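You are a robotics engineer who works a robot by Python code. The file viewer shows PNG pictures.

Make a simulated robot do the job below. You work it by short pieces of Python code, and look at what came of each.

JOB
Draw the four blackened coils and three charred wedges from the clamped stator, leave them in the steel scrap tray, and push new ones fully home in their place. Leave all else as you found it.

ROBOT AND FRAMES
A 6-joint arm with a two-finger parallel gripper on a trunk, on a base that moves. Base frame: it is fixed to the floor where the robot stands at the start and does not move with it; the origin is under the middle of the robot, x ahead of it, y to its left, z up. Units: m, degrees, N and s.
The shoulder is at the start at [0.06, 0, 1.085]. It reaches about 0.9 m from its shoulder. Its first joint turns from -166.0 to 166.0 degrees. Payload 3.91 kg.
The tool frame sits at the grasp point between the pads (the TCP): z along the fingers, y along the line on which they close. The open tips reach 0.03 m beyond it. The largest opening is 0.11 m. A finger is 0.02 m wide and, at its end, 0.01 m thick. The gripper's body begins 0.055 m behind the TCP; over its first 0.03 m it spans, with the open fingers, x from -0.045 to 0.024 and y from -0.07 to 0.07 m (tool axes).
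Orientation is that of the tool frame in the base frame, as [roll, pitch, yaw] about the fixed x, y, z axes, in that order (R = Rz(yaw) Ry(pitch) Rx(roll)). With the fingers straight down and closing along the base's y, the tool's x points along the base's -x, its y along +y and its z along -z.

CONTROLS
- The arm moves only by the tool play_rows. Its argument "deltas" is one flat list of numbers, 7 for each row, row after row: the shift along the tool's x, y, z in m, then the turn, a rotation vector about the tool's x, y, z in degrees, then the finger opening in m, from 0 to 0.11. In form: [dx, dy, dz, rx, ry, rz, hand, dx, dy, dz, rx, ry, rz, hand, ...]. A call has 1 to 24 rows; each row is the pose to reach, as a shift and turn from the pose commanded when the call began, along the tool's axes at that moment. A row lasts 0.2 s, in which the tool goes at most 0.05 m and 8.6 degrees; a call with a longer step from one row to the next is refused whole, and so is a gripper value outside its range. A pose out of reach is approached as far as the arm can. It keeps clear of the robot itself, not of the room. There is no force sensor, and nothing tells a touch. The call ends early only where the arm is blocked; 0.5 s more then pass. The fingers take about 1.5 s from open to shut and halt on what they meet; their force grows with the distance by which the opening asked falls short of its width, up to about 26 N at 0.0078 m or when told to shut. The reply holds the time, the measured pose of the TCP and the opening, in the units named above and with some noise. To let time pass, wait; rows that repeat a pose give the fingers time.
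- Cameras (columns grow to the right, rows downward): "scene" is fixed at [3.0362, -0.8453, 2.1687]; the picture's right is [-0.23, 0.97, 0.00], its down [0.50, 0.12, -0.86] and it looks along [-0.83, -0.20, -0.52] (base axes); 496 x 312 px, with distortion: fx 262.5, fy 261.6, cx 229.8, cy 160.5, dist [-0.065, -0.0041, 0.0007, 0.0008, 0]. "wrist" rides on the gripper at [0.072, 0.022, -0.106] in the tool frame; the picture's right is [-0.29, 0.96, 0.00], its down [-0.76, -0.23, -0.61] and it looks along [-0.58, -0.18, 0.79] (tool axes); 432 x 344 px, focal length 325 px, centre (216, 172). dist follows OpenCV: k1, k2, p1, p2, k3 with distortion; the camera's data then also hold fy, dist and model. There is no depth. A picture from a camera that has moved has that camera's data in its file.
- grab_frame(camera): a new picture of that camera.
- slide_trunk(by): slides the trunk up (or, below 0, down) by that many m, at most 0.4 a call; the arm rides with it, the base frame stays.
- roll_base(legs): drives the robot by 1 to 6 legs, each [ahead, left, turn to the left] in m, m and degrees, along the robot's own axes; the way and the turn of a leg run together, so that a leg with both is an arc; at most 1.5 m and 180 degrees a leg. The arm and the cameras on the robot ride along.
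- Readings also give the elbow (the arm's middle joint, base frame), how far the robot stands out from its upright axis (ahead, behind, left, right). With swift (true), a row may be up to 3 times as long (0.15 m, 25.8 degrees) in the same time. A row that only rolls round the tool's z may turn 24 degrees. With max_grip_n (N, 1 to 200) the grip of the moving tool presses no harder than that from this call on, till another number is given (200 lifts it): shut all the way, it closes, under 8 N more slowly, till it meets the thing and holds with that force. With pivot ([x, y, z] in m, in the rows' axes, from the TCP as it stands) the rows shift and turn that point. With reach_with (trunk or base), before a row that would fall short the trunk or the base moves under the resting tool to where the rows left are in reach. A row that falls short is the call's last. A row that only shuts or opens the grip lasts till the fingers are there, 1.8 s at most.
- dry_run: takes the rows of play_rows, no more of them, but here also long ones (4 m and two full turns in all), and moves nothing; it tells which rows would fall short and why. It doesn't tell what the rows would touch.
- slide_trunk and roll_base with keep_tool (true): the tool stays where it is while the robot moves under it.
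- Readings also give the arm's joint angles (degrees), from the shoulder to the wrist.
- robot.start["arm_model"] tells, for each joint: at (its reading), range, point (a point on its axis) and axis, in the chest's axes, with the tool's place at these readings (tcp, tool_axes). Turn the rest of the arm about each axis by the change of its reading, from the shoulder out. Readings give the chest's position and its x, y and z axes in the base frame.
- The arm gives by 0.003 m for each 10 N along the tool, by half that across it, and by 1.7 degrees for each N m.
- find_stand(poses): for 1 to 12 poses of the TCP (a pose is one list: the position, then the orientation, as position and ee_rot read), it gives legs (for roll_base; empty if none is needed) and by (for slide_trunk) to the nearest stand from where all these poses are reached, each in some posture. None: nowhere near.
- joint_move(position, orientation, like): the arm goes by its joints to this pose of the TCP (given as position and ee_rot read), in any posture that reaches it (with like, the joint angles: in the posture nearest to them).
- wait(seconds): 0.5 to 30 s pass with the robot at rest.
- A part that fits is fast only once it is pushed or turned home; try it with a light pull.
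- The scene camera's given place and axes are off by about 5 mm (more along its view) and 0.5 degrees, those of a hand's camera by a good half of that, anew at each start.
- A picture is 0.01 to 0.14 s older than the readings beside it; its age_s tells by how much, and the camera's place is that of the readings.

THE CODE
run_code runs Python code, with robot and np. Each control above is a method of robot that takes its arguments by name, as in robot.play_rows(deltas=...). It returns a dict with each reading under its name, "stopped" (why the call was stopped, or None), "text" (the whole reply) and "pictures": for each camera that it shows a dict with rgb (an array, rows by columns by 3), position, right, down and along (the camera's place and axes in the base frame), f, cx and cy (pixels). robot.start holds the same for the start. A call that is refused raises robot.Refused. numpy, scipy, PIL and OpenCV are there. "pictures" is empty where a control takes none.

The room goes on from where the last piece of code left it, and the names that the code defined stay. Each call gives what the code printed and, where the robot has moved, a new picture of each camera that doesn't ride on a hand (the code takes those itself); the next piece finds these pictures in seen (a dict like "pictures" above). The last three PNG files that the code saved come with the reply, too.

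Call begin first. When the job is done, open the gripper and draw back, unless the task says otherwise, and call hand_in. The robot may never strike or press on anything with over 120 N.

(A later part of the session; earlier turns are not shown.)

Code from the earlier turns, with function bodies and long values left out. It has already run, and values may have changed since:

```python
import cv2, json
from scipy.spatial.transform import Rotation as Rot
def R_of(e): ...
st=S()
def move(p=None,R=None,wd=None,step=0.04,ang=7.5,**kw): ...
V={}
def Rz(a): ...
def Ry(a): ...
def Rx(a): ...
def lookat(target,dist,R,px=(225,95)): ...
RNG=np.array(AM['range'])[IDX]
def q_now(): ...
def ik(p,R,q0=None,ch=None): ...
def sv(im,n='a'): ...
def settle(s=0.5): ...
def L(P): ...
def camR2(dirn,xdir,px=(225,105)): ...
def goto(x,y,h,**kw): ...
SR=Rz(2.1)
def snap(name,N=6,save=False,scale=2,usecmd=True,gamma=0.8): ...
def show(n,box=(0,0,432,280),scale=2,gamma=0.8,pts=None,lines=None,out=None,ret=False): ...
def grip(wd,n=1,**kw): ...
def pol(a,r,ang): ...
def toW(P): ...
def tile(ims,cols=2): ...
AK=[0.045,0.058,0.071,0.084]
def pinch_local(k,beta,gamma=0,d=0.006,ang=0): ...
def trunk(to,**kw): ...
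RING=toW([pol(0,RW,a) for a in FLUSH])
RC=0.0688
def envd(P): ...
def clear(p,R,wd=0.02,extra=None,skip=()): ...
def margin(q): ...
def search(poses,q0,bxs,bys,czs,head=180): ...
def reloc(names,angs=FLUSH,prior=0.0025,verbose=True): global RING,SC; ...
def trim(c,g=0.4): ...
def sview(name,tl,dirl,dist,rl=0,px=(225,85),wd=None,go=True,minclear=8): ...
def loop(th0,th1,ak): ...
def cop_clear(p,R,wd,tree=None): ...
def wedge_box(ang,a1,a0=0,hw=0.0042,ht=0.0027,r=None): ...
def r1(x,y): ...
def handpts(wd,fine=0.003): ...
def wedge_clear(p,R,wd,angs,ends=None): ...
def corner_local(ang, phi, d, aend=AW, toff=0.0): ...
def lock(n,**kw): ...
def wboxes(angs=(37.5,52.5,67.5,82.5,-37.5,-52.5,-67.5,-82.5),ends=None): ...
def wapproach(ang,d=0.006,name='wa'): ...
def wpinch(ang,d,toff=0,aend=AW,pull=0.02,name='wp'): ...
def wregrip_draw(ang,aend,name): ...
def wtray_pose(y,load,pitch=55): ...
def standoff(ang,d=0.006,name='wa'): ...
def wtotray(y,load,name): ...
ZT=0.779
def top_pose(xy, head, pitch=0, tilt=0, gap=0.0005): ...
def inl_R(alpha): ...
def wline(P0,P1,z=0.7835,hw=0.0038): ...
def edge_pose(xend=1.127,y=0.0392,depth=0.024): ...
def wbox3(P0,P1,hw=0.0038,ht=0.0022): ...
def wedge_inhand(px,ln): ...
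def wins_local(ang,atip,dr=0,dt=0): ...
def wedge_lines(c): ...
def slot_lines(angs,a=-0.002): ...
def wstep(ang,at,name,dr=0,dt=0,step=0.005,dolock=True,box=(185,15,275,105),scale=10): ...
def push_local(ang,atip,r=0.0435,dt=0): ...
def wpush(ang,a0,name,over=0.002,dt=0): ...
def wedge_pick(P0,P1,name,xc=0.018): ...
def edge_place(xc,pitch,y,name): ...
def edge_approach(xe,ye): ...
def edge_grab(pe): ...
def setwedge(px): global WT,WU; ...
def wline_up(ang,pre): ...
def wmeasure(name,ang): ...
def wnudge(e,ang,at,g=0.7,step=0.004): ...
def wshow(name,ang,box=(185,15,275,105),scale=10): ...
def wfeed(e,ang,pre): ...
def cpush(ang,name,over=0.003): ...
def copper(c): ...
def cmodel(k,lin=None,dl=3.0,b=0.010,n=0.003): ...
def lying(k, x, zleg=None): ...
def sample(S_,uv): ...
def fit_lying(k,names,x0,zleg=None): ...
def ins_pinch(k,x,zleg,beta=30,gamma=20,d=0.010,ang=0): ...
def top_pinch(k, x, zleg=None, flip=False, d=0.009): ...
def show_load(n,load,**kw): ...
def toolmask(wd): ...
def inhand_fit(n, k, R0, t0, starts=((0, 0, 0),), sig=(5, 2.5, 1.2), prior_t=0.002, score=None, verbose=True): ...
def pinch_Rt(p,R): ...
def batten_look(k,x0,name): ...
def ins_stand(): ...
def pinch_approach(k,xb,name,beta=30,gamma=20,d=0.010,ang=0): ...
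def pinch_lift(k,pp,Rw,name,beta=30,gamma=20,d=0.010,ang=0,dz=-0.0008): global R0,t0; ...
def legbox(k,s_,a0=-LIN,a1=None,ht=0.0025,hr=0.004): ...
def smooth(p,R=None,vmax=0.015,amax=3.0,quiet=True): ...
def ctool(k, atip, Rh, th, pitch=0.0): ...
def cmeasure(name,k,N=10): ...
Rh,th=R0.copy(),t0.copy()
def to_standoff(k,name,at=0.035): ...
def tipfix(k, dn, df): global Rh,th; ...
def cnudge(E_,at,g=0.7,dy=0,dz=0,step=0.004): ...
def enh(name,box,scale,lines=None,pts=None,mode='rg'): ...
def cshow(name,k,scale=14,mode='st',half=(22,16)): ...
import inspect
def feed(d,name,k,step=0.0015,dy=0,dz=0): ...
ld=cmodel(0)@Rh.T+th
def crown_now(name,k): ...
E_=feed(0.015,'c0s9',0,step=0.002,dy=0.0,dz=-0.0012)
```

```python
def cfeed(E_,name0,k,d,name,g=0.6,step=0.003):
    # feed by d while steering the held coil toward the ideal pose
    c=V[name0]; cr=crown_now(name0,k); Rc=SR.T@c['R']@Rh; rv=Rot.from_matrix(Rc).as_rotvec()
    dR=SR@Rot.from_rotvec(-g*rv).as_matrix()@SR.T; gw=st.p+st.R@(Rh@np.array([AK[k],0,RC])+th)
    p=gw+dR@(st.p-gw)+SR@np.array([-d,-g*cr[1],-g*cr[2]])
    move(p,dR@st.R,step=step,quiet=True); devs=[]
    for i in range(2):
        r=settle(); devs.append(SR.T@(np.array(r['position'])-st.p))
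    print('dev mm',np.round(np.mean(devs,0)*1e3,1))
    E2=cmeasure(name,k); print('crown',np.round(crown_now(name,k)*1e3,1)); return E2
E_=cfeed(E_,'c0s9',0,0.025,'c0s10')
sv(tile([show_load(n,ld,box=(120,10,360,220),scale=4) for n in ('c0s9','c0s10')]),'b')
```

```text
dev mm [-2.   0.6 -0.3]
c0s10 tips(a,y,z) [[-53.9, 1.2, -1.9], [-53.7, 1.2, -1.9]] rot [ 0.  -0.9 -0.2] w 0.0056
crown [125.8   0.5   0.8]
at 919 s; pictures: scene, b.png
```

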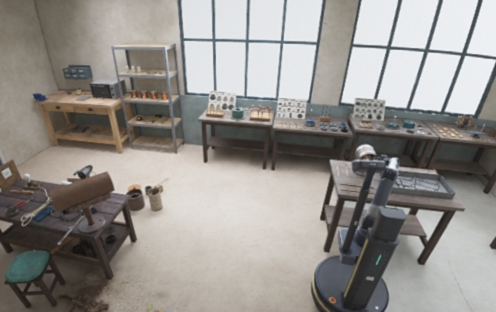

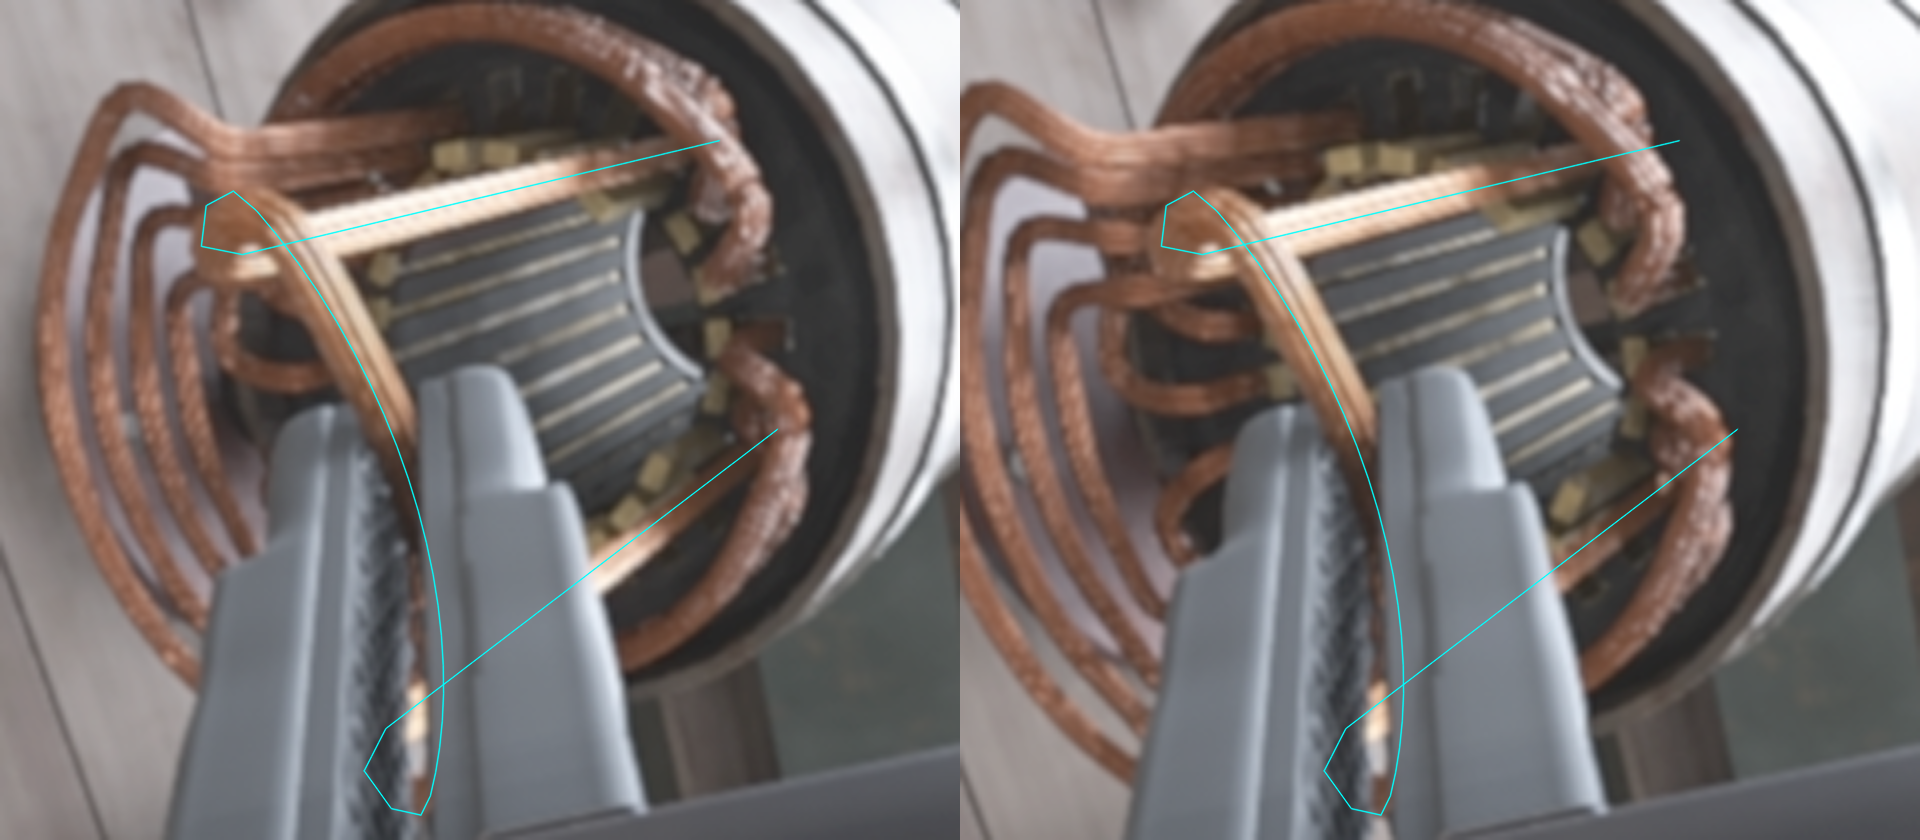

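```python
for at in (-0.10,-0.12,-0.135):
    p,R=ctool(0,at,Rh,th); print(at,cop_clear(toW(p),SR@R,0.02),clear(toW(p),SR@R,0.02))
E_=cfeed(E_,'c0s10',0,0.033,'c0s11',g=0.3)
E_=cfeed(E_,'c0s11',0,0.030,'c0s12',g=0.3)
sv(tile([show_load(n,ld,box=(100,10,340,220),scale=4) for n in ('c0s11','c0s12')]),'b')
```

```text
-0.1 28.6 [(-14, 'fing', 'head'), (51, 'fing', 'stator'), (57, 'body', 'head'), (87, 'back', 'head')]
-0.12 12.1 [(-29, 'fing', 'head'), (31, 'fing', 'stator'), (41, 'body', 'head'), (71, 'back', 'head')]
-0.135 4.7 [(-29, 'fing', 'head'), (16, 'fing', 'stator'), (29, 'body', 'head'), (58, 'back', 'head')]
dev mm [-0.4  1.2 -1.7]
c0s11 tips(a,y,z) [[-84.4, 0.6, -0.9], [-84.1, 0.6, -0.8]] rot [ 0.  -0.4 -0.2] w 0.0056
crown [95.6 -0.1  0.4]
dev mm [-1.3  1.7 -1.4]
c0s12 tips(a,y,z) [[-114.7, 0.1, 1.0], [-114.4, 0.1, 0.9]] rot [-0.  -0.2 -0.3] w 0.0056
crown [65.4 -0.8  1.6]
at 927 s; pictures: scene, b.png
```

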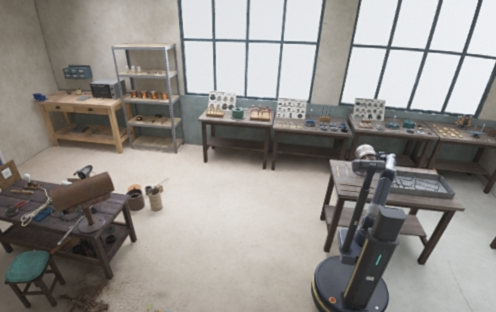

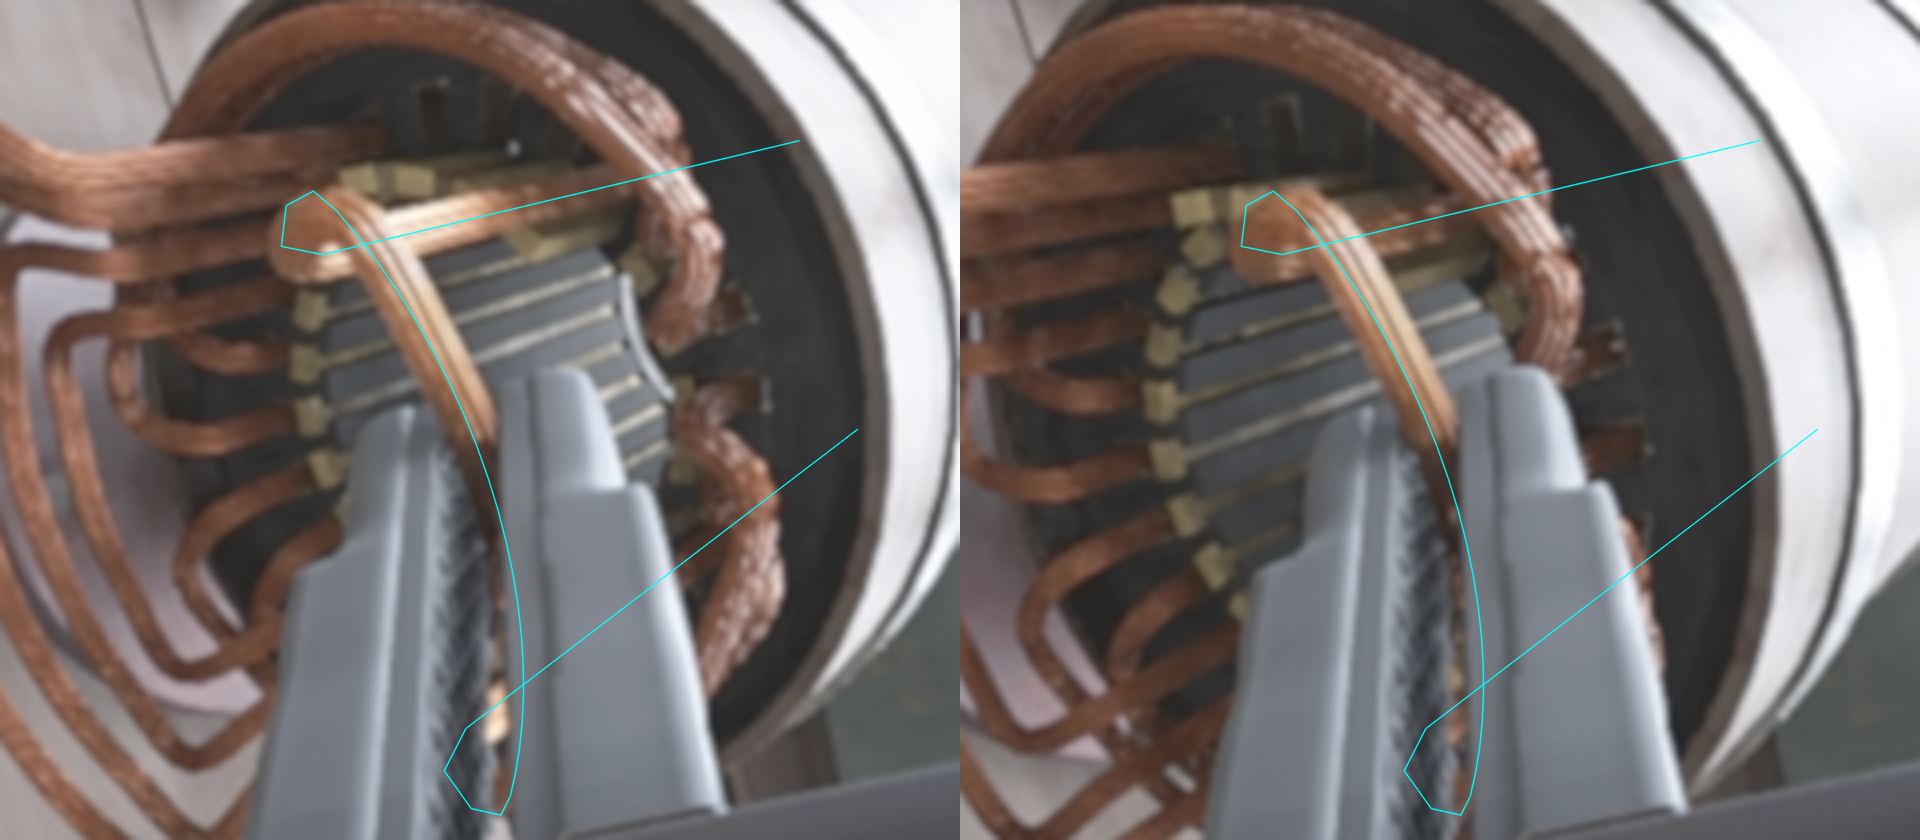

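```python
E_=cfeed(E_,'c0s12',0,0.007,'c0s13',g=0.3,step=0.002)
grip(0.018); settle(); snap('c0rel')
move(st.p-st.R[:,2]*0.03,step=0.006,quiet=True); move(st.p-st.R[:,2]*0.04,quiet=True); r=settle(); snap('c0back')
sv(tile([show(n,box=(100,0,400,230),scale=3,ret=True) for n in ('c0rel','c0back')]),'b')
print(r['text'])
def cpush_local(k,atip,pitch=0,ang=0,dr=0.0):
    R=Rx(-ang)@Ry(-pitch)@np.stack([[0,0,1.],[0,1.,0],[-1.,0,0]],1)
    return pol(atip,RC+dr,ang)-R[:,2]*0.03,R
for pt in (0,10,20):
    p,R=cpush_local(0,AK[0],pt); print(pt,np.round(R[:,2],2),np.linalg.det(R),ik(toW(p),SR@R),cop_clear(toW(p),SR@R,0.0))
```

```text
dev mm [-0.1 -0.2 -1. ]
c0s13 tips(a,y,z) [[-121.6, 0.2, 0.5], [-121.5, 0.2, 0.3]] rot [-0.1 -0.3 -0.1] w 0.0056
crown [58.3 -0.2  1.2]
t: 933.0
position: [0.8849, -0.0248, 1.0582]
ee_rot: [117.4, -10.0, -69.9]
width: 0.0184
joint angles: [26.1, 35.3, 0.0, 54.3, 57.2, 56.8, 31.7]
elbow: [1.3536, -0.0872, 1.1775]
trunk travel left (down, up): [-0.299, 0.291]
robot x, y, heading: [1.5787, -0.1658, 180.0]
stands out: [0.731, 0.296, 0.298, 0.296]
chest position: [1.5788, -0.1771, 0.8619]
chest axes: [[-1.0, 0.0056, -0.0008], [-0.0056, -0.9999, -0.0095], [-0.0009, -0.0095, 1.0]]
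0 [-1.  0.  0.] 1.0 (array([ 12.7697,  37.142 ,  74.6306, 144.2152,  26.2105,  32.8887]), np.float64(3.2358147848974876e-14)) 11.3
10 [-0.98  0.   -0.17] 1.0000000000000002 (array([ 12.6609,  35.0403,  70.4494, 108.9744,  15.4863,  67.7244]), np.float64(3.813666183036418e-14)) 11.3
20 [-0.94  0.   -0.34] 0.9999999999999998 (array([ 12.3518,  34.7371,  63.8913,  49.476 ,  18.0865, 126.8885]), np.float64(5.430352545261773e-14)) 10.9
at 933 s; pictures: scene, b.png
```

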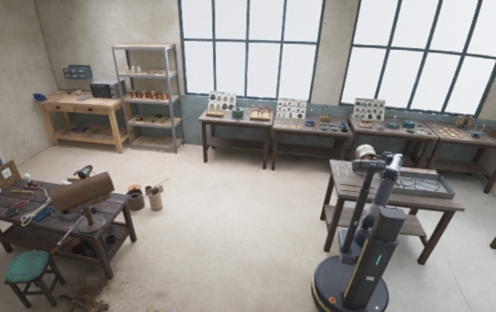

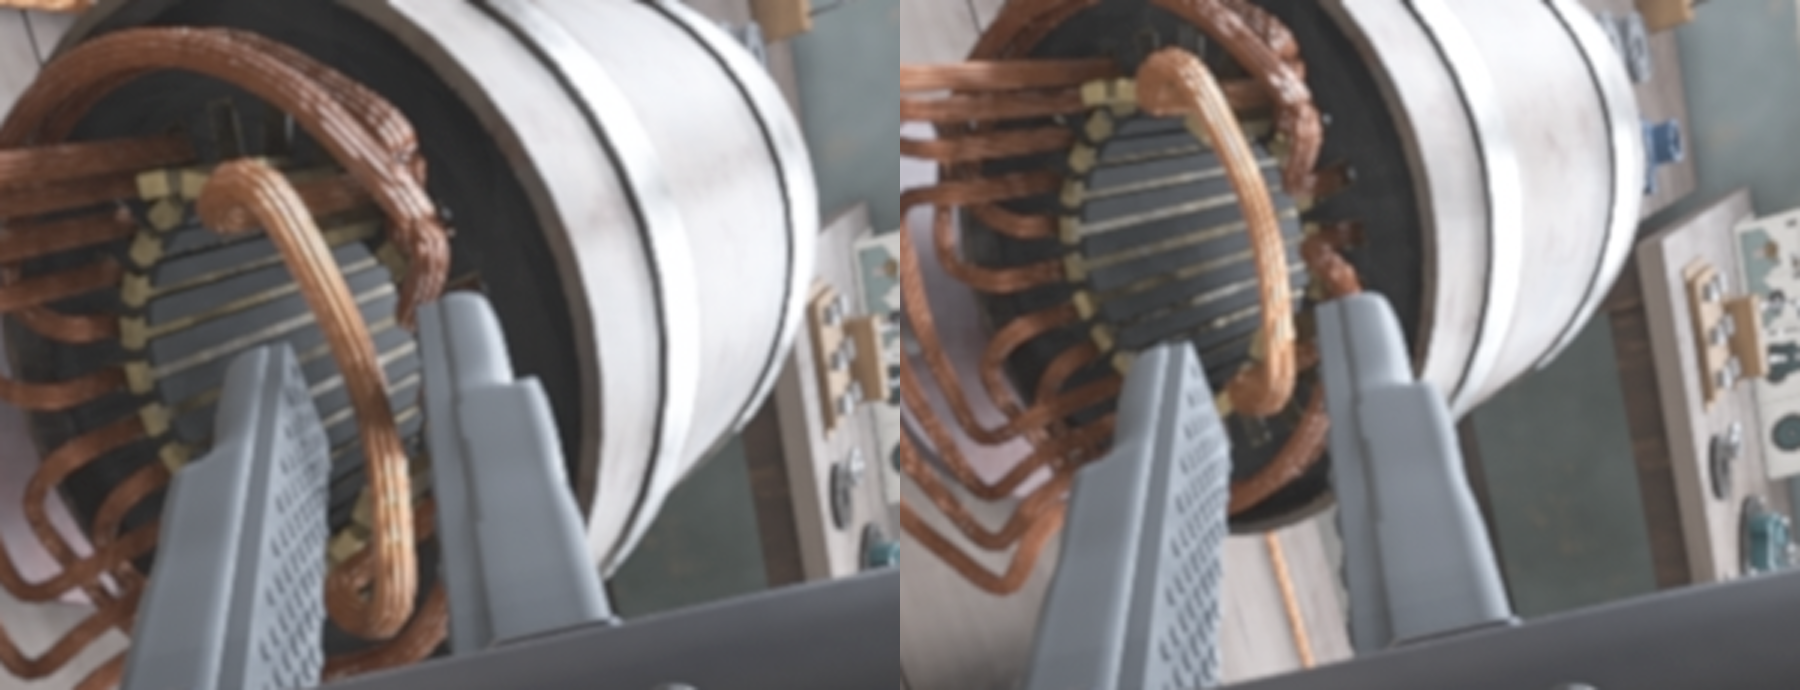

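```python
from scipy.spatial.transform import Slerp
def pathq(p,R,n=8):
    q=q_now(); sl=Slerp([0,1],Rot.from_matrix([st.R,R]))
    for s in np.linspace(0,1,n+1)[1:]:
        q,e=ik(st.p+(p-st.p)*s,sl(s).as_matrix(),q); print(np.round(q),round(e,2),cop_clear(st.p+(p-st.p)*s,sl(s).as_matrix(),st.w))
p,R=cpush_local(0,0.095,0); pathq(toW(p),SR@R)
grip(0.0); move(toW(p),SR@R,step=0.02,ang=6,quiet=True); r=settle(); c=snap('p0a',N=10); reloc(['p0a'])
def cm_at(k,da=0): return toW(cmodel(k)[cmodel(k)[:,0]>-da]+[da,0,0])
show('p0a',scale=3,lines=[cm_at(0,0.0133)],pts=RING,out='a')
```

```text
[25. 33. 60. 64. 51. 35.] 0.0 73.1
[24. 33. 65. 73. 48. 37.] 0.0 69.9
[24. 32. 69. 83. 44. 38.] 0.0 67.0
[22. 31. 74. 93. 40. 38.] 0.0 64.3
[ 21.  31.  77. 105.  37.  37.] 0.0 62.1
[ 19.  31.  81. 117.  34.  36.] 0.0 60.8
[ 17.  31.  83. 131.  32.  33.] 0.0 60.5
[ 14.  31.  85. 146.  30.  31.] 0.0 61.0
reloc n 5 shift mm [ 0.3 -0.8 -2. ] rms 0.6392133453223606
at 938 s; pictures: scene, a.png
```

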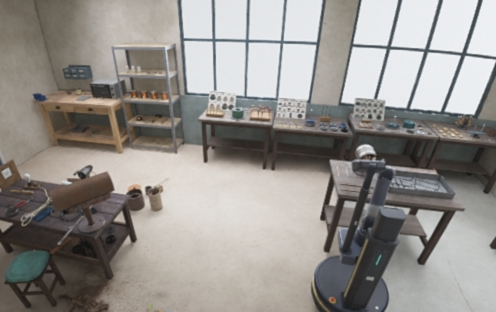

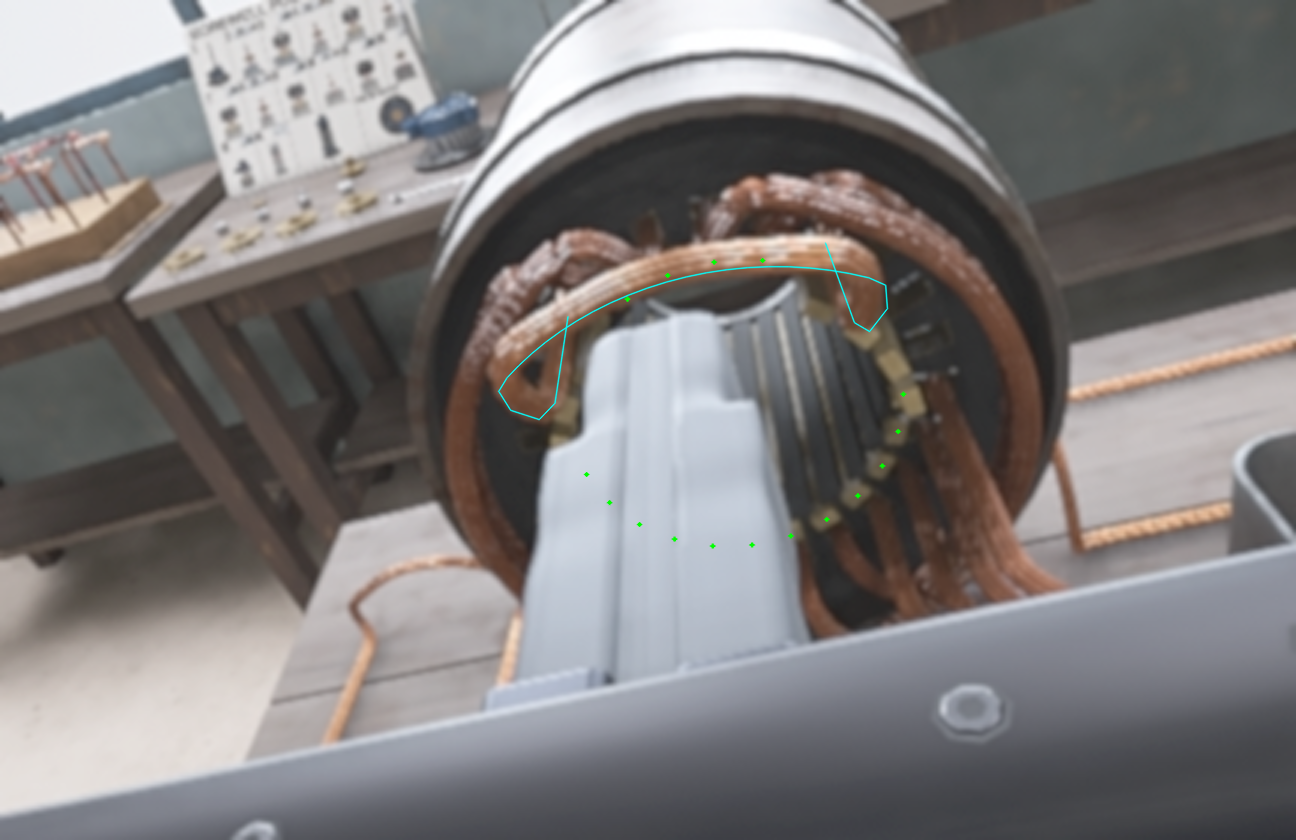

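```python
def tip_a(n=3):
    out=[]
    for i in range(n):
        r=settle(); R=R_of(r['ee_rot']); out.append(L(np.array(r['position'])+R[:,2]*0.03))
    return np.mean(out,0)
def cpush(k,alist,name,dr=0.001):
    for i,a in enumerate(alist):
        p,R=cpush_local(k,a,0,dr=dr); move(toW(p),SR@R,step=0.002 if i else 0.006,quiet=True); m=tip_a(2); snap(name+str(i))
        print('cmd',round(a*1e3,1),'meas',np.round(m*1e3,1),'dev',round((m[0]-a)*1e3,1))
        if m[0]-a>0.0055 or st.bad: break
    sv(tile([show(name+str(j),box=(130,50,330,160),scale=3,ret=True) for j in range(i+1)],3),'a')
cpush(0,[0.066,0.058,0.053,0.049,0.046,0.043],'p0_')
```

```text
cmd 66.0 meas [65.5  2.  69. ] dev -0.5
cmd 58.0 meas [56.4  0.6 67.1] dev -1.6
cmd 53.0 meas [50.3  0.5 69.1] dev -2.7
cmd 49.0 meas [48.1 -0.1 68.8] dev -0.9
cmd 46.0 meas [48.3 -0.1 68.9] dev 2.3
cmd 43.0 meas [48.2 -0.1 69. ] dev 5.2
at 949 s; pictures: scene, a.png
```

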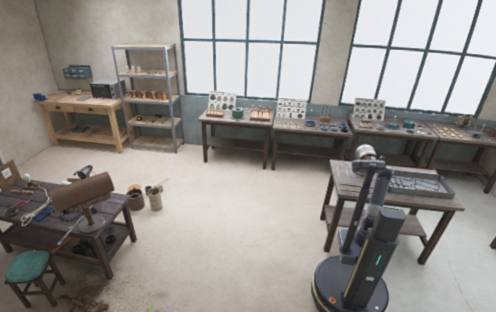

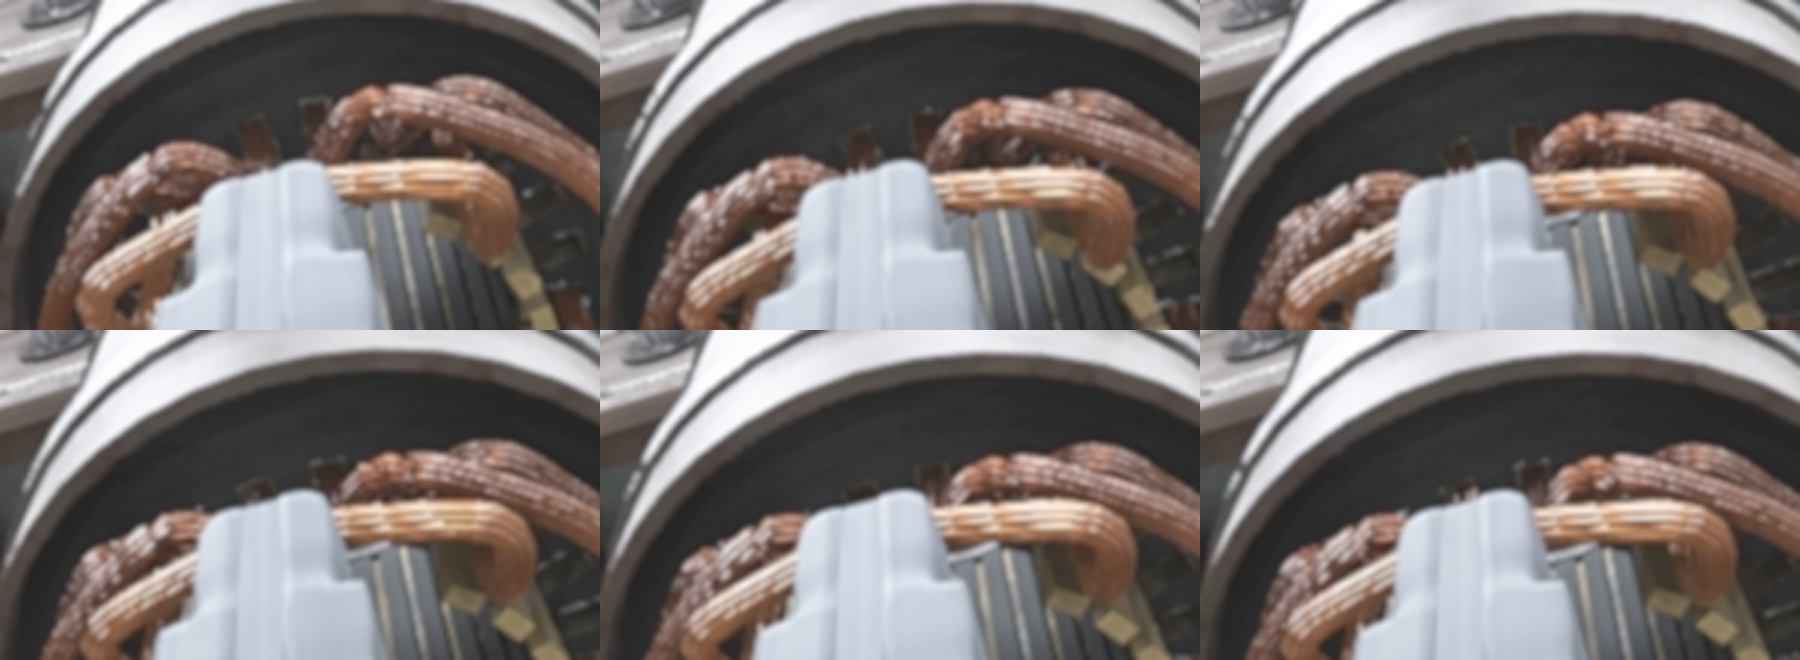

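```python
p,R=cpush_local(0,0.075,0); move(toW(p),SR@R,step=0.008,quiet=True); p,R=cpush_local(0,0.13,0); move(toW(p),SR@R,quiet=True); settle(); snap('p0z',N=10); reloc(['p0z'])
show('p0z',scale=3,lines=[cm_at(0,0.0)],pts=RING,out='a')
x1=np.array([0.62,-0.257,1.5])
pp,Rw=ins_pinch(1,x1,ZT+0.0035); print(pp,clear(pp,Rw,0.018))
```

```text
reloc n 9 shift mm [-0.1 -0.7 -1.3] rms 0.444621116689901
[ 0.6039 -0.2643  0.8278] [(5, 'body', 'table'), (15, 'fing', 'table'), (19, 'back', 'table'), (80, 'cam', 'stator')]
at 952 s; pictures: scene, a.png
```

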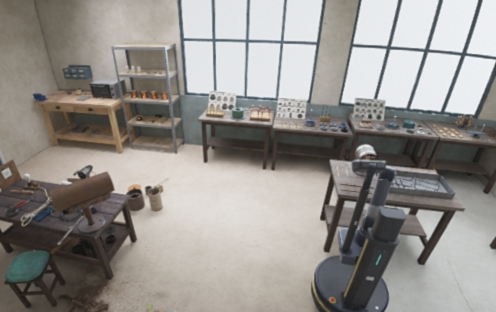

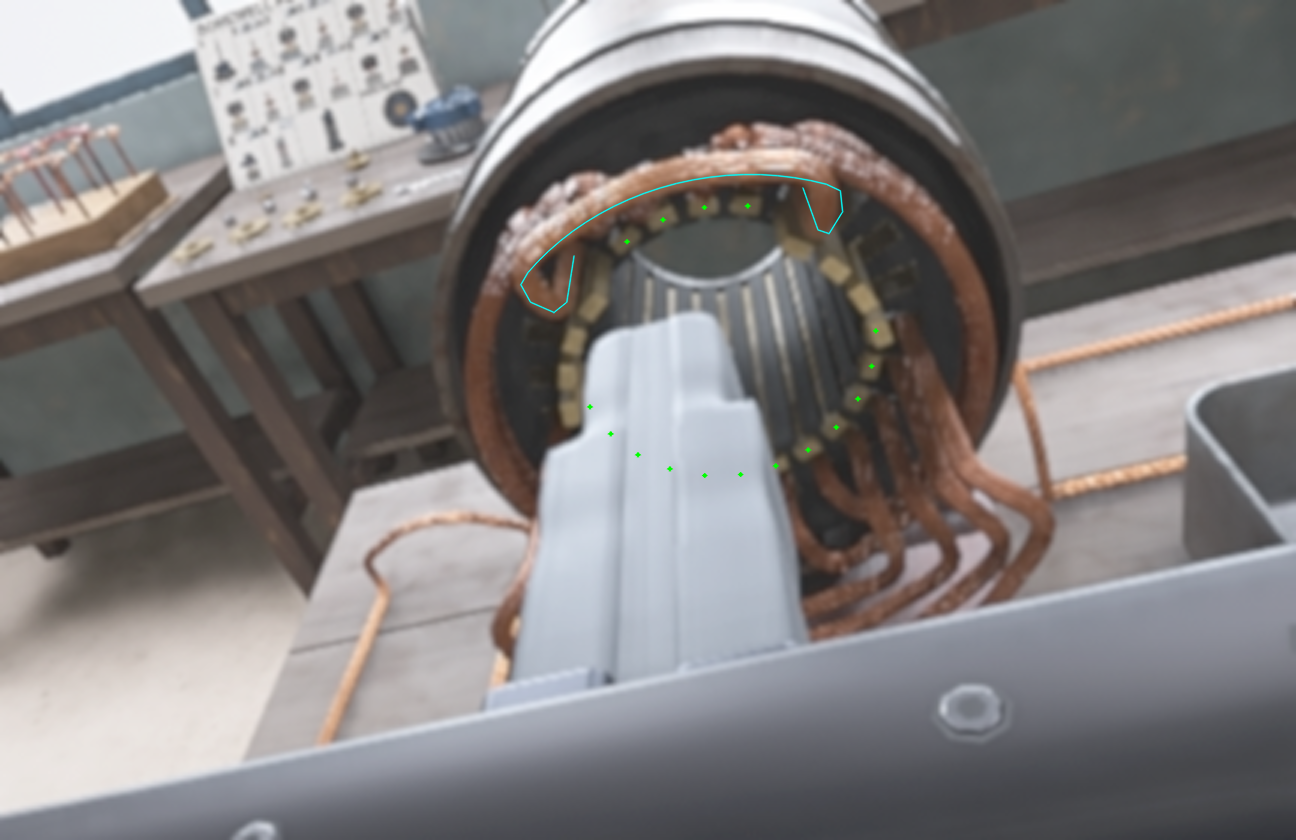

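```python
BETA=34
pp,Rw=ins_pinch(1,x1,ZT+0.0035,BETA); print(pp,clear(pp,Rw,0.018))
Rv=camR2([0.35,0,-1],[-1,0,0],(225,105)); pv=lookat([0.70,-0.257,0.80],0.33,Rv,(225,105))
q0=[26,35,54,57,57,32]
poses=[(pp-Rw[:,2]*0.05+[0,0,0.04],Rw),(pp,Rw),(pp+[0,0,0.1],Rw)]
for head in (20,40,60):
    print('head',head)
    o=search(poses,q0,[0.0,0.1,0.2,0.3],[-0.6,-0.75,-0.9],[0.7,0.86],head=head)
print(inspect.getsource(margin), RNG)
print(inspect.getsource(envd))
```

```text
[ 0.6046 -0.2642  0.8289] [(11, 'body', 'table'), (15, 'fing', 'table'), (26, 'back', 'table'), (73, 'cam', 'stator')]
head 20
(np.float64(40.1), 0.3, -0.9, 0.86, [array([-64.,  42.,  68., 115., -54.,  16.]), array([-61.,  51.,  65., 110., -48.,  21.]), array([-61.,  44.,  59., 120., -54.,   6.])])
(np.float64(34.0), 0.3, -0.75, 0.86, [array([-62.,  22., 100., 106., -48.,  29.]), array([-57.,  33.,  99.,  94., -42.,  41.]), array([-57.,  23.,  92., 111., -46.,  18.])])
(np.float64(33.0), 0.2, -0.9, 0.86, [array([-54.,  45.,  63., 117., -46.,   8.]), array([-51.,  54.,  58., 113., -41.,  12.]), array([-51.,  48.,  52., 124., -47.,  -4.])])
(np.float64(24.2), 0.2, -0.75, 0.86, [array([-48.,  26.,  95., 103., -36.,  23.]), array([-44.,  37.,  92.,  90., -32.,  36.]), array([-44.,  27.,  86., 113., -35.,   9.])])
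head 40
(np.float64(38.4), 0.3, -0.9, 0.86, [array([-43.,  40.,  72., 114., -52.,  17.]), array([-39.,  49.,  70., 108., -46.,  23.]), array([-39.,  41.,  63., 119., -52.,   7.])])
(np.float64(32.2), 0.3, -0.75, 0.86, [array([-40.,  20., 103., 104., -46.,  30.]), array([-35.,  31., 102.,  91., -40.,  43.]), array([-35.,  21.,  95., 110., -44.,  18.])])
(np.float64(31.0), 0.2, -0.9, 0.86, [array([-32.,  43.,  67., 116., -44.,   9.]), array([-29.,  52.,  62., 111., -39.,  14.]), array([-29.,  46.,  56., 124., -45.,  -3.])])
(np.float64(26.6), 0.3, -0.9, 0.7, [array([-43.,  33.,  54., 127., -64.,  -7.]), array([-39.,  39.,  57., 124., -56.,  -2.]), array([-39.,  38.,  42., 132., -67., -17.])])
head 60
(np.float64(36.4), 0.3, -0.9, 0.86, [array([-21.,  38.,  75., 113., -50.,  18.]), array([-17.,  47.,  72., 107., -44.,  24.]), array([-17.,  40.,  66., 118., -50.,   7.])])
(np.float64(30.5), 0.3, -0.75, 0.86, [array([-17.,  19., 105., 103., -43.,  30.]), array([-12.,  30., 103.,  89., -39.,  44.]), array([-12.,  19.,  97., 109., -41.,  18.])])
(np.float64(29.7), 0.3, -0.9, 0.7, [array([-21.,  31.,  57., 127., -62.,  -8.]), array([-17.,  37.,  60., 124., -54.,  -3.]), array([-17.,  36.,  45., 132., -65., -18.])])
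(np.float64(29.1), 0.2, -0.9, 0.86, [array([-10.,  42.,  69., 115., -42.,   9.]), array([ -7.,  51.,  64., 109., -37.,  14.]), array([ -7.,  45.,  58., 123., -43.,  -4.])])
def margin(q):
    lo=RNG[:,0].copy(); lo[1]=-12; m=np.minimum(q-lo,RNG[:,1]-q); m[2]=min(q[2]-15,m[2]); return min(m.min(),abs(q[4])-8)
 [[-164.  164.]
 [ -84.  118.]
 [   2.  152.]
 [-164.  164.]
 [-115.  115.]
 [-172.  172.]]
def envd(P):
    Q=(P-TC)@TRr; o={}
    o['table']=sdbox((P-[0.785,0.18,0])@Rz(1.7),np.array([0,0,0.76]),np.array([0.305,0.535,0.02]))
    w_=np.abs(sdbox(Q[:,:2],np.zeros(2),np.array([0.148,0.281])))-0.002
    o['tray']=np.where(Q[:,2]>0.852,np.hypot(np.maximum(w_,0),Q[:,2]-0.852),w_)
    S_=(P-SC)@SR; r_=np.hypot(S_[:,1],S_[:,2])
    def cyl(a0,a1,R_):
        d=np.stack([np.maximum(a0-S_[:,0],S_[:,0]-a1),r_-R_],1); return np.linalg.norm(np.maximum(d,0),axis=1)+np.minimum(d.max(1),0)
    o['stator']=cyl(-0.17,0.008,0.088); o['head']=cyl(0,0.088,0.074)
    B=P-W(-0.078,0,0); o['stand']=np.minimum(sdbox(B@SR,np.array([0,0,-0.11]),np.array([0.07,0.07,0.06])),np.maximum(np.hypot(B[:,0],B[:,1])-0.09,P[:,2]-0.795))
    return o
at 952 s; pictures: none, as the robot has not moved
```

```python
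q0=[0,35,60,20,30,70]
poses=[(pp-Rw[:,2]*0.05+[0,0,0.04],Rw),(pp,Rw),(pp+[0,0,0.1],Rw)]
for head in (0,):
    o=search(poses,q0,[-0.25,-0.15,-0.05],[-0.6,-0.45,-0.3,-0.15],[0.6,0.7,0.8],head=head)
for x in o[4:14]: print(x)
sv(cv2.resize(seen['scene']['rgb'],None,fx=3,fy=3,interpolation=cv2.INTER_CUBIC),'a')
```

```text
(np.float64(35.1), -0.05, -0.15, 0.7, [array([27., 23., 69., 53., 57., 33.]), array([23., 29., 72., 57., 49., 27.]), array([23., 27., 58., 48., 59., 43.])])
(np.float64(34.3), -0.05, -0.15, 0.8, [array([27., 27., 81., 63., 49., 16.]), array([23., 36., 80., 71., 42.,  8.]), array([23., 29., 72., 57., 49., 27.])])
(np.float64(32.1), -0.15, -0.15, 0.8, [array([22., 41., 60., 57., 49., 28.]), array([19., 49., 57., 61., 43., 23.]), array([19., 45., 47., 50., 51., 39.])])
(np.float64(27.7), -0.05, -0.45, 0.6, [array([-13.,  17.,  60.,  14.,  46.,  87.]), array([-15.,  23.,  63.,  15.,  37.,  85.]), array([-15.,  26.,  43.,  11.,  54.,  91.])])
(np.float64(27.7), -0.05, -0.3, 0.6, [array([ 8., 16., 61., 35., 55., 62.]), array([ 5., 21., 66., 37., 45., 58.]), array([ 5., 23., 46., 29., 60., 70.])])
(np.float64(25.1), -0.15, -0.3, 0.7, [array([ 6., 32., 57., 39., 45., 55.]), array([ 4., 40., 56., 42., 38., 51.]), array([ 4., 39., 40., 32., 51., 65.])])
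(np.float64(25.0), -0.05, -0.3, 0.7, [array([ 8., 16., 78., 44., 41., 48.]), array([ 5., 24., 79., 51., 33., 40.]), array([ 5., 21., 66., 37., 45., 58.])])
(np.float64(21.5), -0.15, -0.45, 0.7, [array([-11.,  33.,  55.,  21.,  36.,  78.]), array([-12.,  41.,  53.,  23.,  30.,  76.]), array([-12.,  41.,  36.,  16.,  46.,  85.])])
(np.float64(20.9), -0.05, -0.15, 0.6, [array([27., 23., 51., 46., 69., 48.]), array([23., 27., 58., 48., 59., 43.]), array([23., 30., 36., 42., 72., 57.])])
(np.float64(20.6), -0.15, -0.3, 0.8, [array([ 6., 35., 69., 53., 34., 37.]), array([ 4., 45., 65., 60., 29., 30.]), array([ 4., 40., 56., 42., 38., 51.])])
(np.float64(17.9), -0.05, -0.3, 0.8, [array([ 8., 21., 90., 63., 31., 25.]), array([ 5., 31., 88., 77., 26., 11.]), array([ 5., 24., 79., 51., 33., 40.])])
(np.float64(16.1), -0.05, -0.6, 0.7, [array([-32.,  26.,  65., -10.,  31., 115.]), array([-31.,  35.,  63., -12.,  24., 117.]), array([-31.,  33.,  49.,  -8.,  40., 112.])])
(np.float64(13.9), -0.15, -0.15, 0.7, [array([22., 39., 46., 47., 58., 43.]), array([19., 45., 47., 50., 51., 39.]), array([19., 45., 29., 42., 64., 54.])])
(np.float64(13.5), -0.05, -0.45, 0.7, [array([-13.,  17.,  77.,  20.,  30.,  79.]), array([-15.,  26.,  77.,  26.,  21.,  73.]), array([-15.,  23.,  63.,  15.,  37.,  85.])])
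at 952 s; pictures: a.png
```

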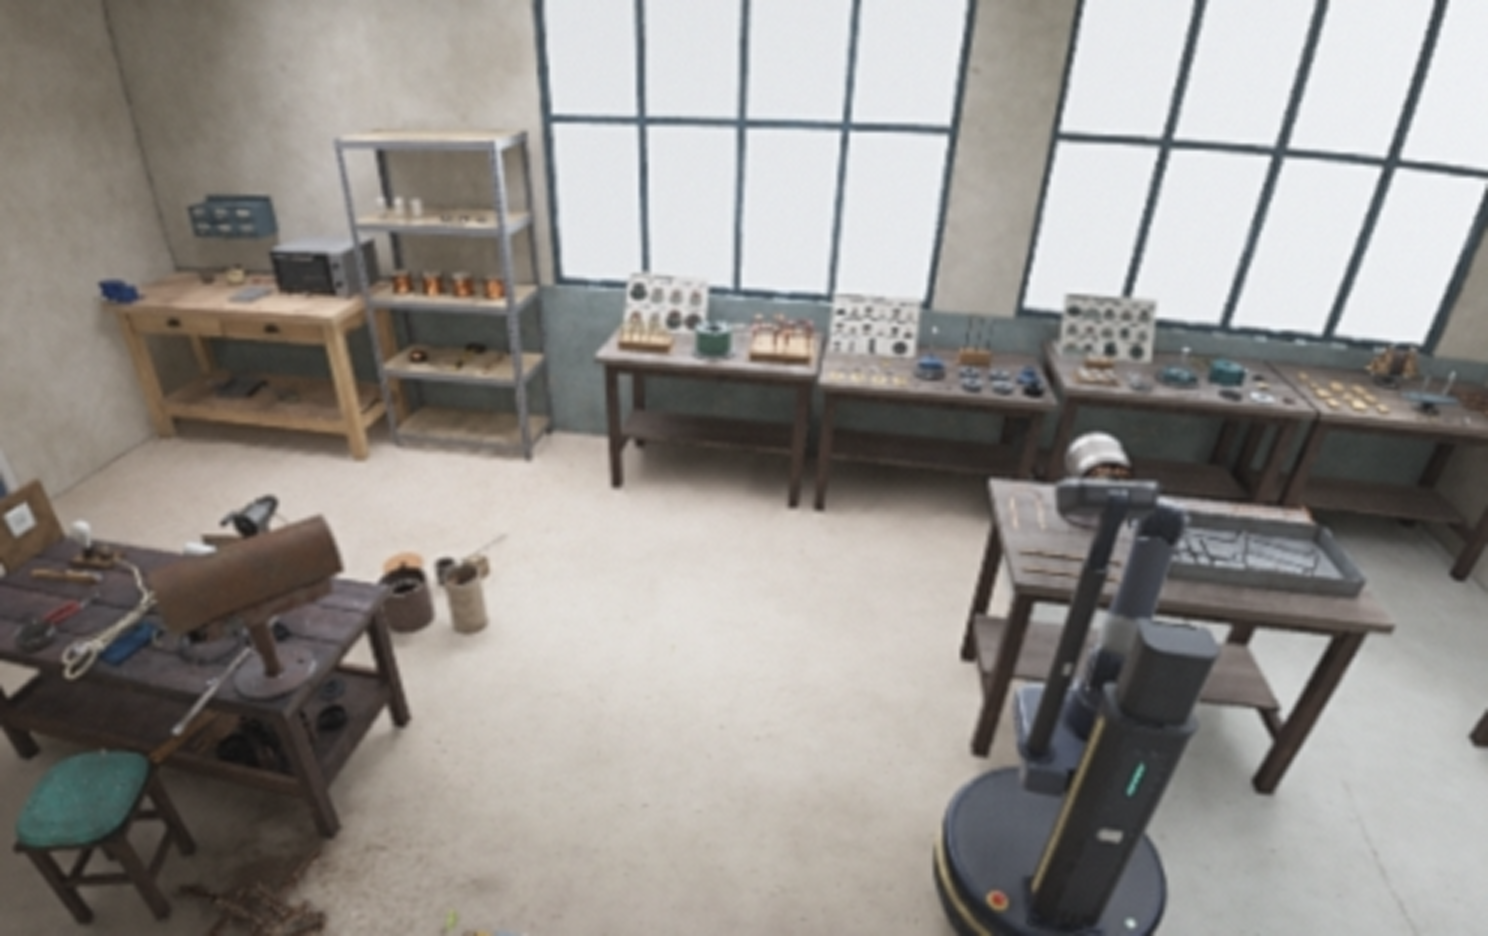

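```python
sc=seen['scene']; print({k:v for k,v in sc.items() if k!='rgb'})
def sray(u,v,z=0):
    K=np.array([[sc['f'],0,sc['cx']],[0,sc['fy'],sc['cy']],[0,0,1]]); n=cv2.undistortPoints(np.array([[[u,v]]],float),K,np.array(sc['dist']))[0,0]
    d=np.array(sc['along'])+n[0]*np.array(sc['right'])+n[1]*np.array(sc['down']); P=np.array(sc['position']); return P+d*(z-P[2])/d[2]
for u,v in [(615,488),(795,505),(820,508),(1462,580),(968,660),(982,753),(1267,792),(470,630),(403,725),(1480,742)]:
    print((u,v),np.round(sray((u+0.5)/3-0.5,(v+0.5)/3-0.5),2))
for u,v in [(598,357),(818,372),(1056,400),(1315,415),(1487,437),(990,480),(1012,587),(1392,624)]:
    print((u,v),np.round(sray((u+0.5)/3-0.5,(v+0.5)/3-0.5,0.78),2))
```

```text
{'position': array([ 3.0362, -0.8453,  2.1687]), 'right': array([-0.231,  0.973,  0.   ]), 'down': array([ 0.5012,  0.119 , -0.8571]), 'along': array([-0.8339, -0.198 , -0.5151]), 'f': 262.5, 'cx': 229.8, 'cy': 160.5, 'fy': 261.6, 'dist': array([-0.065 , -0.0041,  0.0007,  0.0008,  0.    ]), 'model': 'radial', 'age_s': 0.033}
(615, 488) [-0.33 -2.05  0.  ]
(795, 505) [-0.38 -1.11  0.  ]
(820, 508) [-0.38 -0.98  0.  ]
(1462, 580) [-0.45  2.08  0.  ]
(968, 660) [ 0.59 -0.31  0.  ]
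(982, 753) [ 1.05 -0.29  0.  ]
(1267, 792) [1.03 0.65 0.  ]
(470, 630) [ 0.88 -2.29  0.  ]
(403, 725) [ 1.4  -2.29  0.  ]
(1480, 742) [0.66 1.57 0.  ]
(598, 357) [-0.23 -2.06  0.78]
(818, 372) [-0.28 -1.05  0.78]
(1056, 400) [-0.23 -0.03  0.78]
(1315, 415) [-0.37  1.06  0.78]
(1487, 437) [-0.35  1.77  0.78]
(990, 480) [ 0.53 -0.37  0.78]
(1012, 587) [ 1.14 -0.36  0.78]
(1392, 624) [1.08 0.69 0.78]
at 952 s; pictures: none, as the robot has not moved
```

```python
o=search(poses,[0,25,60,0,35,95],[0.03,0.08],[-0.7,-0.6,-0.5,-0.1,0.0],[0.6,0.66,0.72],head=0)
for x in o[4:8]: print(x)
p,R=pinch_local(1,BETA,20,0.010); RINS=SR@R
move([0.98,-0.08,1.06],quiet=True); pathq(np.array([1.0,-0.12,1.16]),RINS,4); move([1.0,-0.12,1.16],RINS)
trunk(1.0)
```

```text
(np.float64(40.0), 0.03, 0.0, 0.72, [array([48., 28., 66., 58., 74., 19.]), array([43., 33., 70., 61., 65., 13.]), array([43., 30., 57., 56., 73., 27.])])
(np.float64(35.0), 0.08, 0.0, 0.72, [array([53., 23., 73., 59., 77., 15.]), array([47., 27., 78., 62., 67.,  8.]), array([47., 24., 65., 57., 76., 23.])])
(np.float64(32.9), 0.08, 0.0, 0.66, [array([53., 22., 64., 57., 82., 23.]), array([47., 25., 71., 59., 72., 17.]), array([47., 24., 55., 55., 81., 31.])])
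(np.float64(31.2), 0.03, 0.0, 0.66, [array([48., 27., 56., 56., 79., 27.]), array([43., 30., 63., 57., 70., 22.]), array([43., 30., 46., 54., 79., 36.])])
(np.float64(29.3), 0.03, -0.1, 0.72, [array([38., 17., 80., 58., 64., 21.]), array([33., 23., 84., 63., 55., 14.]), array([33., 20., 71., 54., 63., 30.])])
(np.float64(28.6), 0.03, -0.1, 0.6, [array([38., 17., 60., 52., 76., 39.]), array([33., 19., 68., 53., 65., 33.]), array([33., 21., 49., 48., 76., 48.])])
(np.float64(28.1), 0.03, -0.1, 0.66, [array([38., 16., 71., 55., 69., 30.]), array([33., 21., 77., 57., 60., 24.]), array([33., 20., 61., 51., 69., 39.])])
(np.float64(27.7), 0.03, -0.6, 0.6, [array([-38.,  16.,  61., -15.,  46., 120.]), array([-36.,  22.,  65., -16.,  36., 122.]), array([-36.,  24.,  45., -12.,  54., 116.])])
[ 19.  11.  95. 108.  32.  46.] 0.0 172.8
[21. 10. 87. 80. 40. 54.] 0.0 187.9
[21. 11. 77. 59. 50. 55.] 0.0 205.8
[18. 12. 65. 42. 61. 52.] 0.0 225.1
t 957.1 p [0.9985, -0.117, 1.1597] e [122.7, -11.4, -71.1] w 0.0 j [20.6, 13.4, 0.0, 64.1, 44.5, 63.2, 50.4] stop None
chest [1.5792, -0.1783, 0.9972]
t 959.3 p [0.9984, -0.1174, 1.2962] e [122.7, -11.4, -71.1] w 0.0 j [20.8, 13.4, 0.0, 63.7, 44.4, 63.6, 50.7] stop None
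at 959 s; pictures: scene
```

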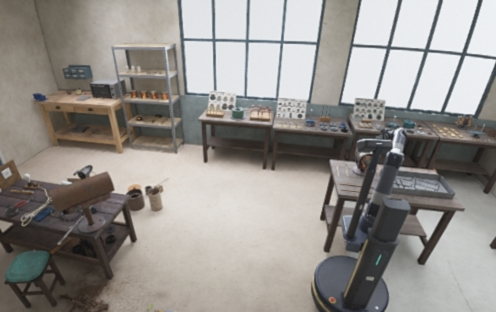

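```python
goto(1.55,-0.85,90); goto(0.8,-0.85,90); goto(0.06,-0.85,0); goto(0.05,-0.05,0)
```

```text
base [1.5417, -0.8384, 88.6] None
t 966.8 p [1.6053, -0.2555, 1.2961] e [122.6, -11.2, -162.3] w 0.0 j [19.1, 12.9, 0.0, 64.0, 43.0, 62.6, 51.9] stop None
base [0.8004, -0.8478, 89.6] None
t 971.1 p [0.8509, -0.2653, 1.2962] e [122.6, -11.3, -161.2] w 0.0 j [19.1, 12.9, 0.0, 64.0, 43.0, 62.6, 51.9] stop None
base [0.065, -0.8533, 1.1] None
t 978.8 p [0.646, -0.8862, 1.2961] e [122.6, -11.3, 110.5] w 0.0 j [19.1, 12.9, 0.0, 64.0, 43.0, 62.6, 51.9] stop None
base [0.0499, -0.051, -0.2] None
t 983.4 p [0.6325, -0.1082, 1.2977] e [122.5, -11.3, 109.0] w 0.0 j [17.6, 12.3, 0.0, 64.5, 41.7, 61.6, 53.0] stop None
at 983 s; pictures: scene
```

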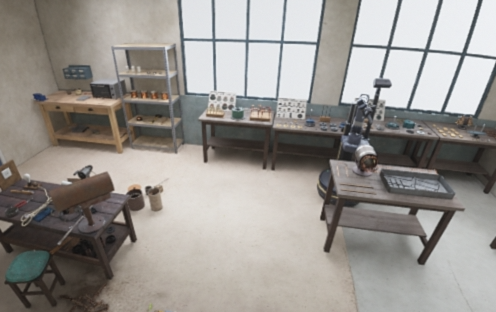

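```python
pp,Rw=ins_pinch(1,x1,ZT+0.0035,BETA)
move([0.56,-0.30,1.28],Rw,wd=0.018,quiet=True); trunk(0.74)
P=np.array([0.58,-0.28,0.98]); Rv=Rz(0)@Ry(25)@Rw; print(clear(P,Rv,0.018)); move(P,Rv,quiet=True); settle(); snap('k1a')
P=pp-Rw[:,2]*0.07+[0,0,0.05]; print(clear(P,Rw,0.018)); move(P,Rw,quiet=True); settle(); snap('k1b')
x1=fit_lying(1,['k1a','k1b'],x1); R_,t_=lying(1,x1)
sv(tile([show(n,scale=2,lines=[cmodel(1)@R_.T+t_],ret=True) for n in ('k1a','k1b')]),'a')
```

```text
chest [0.0515, -0.0624, 0.7432]
t 989.3 p [0.559, -0.2978, 1.0229] e [122.3, -11.0, 108.3] w 0.018 j [46.4, 18.4, 0.0, 60.3, 54.7, 80.8, 32.1] stop None
[(103, 'fing', 'stator'), (127, 'cam', 'stator'), (136, 'fing', 'stand'), (141, 'body', 'stator')]
[(99, 'body', 'table'), (102, 'fing', 'table'), (114, 'fing', 'stator'), (118, 'back', 'table')]
fit 1 [ 0.6173 -0.253  -2.1594] 0.749
at 993 s; pictures: scene, a.png
```

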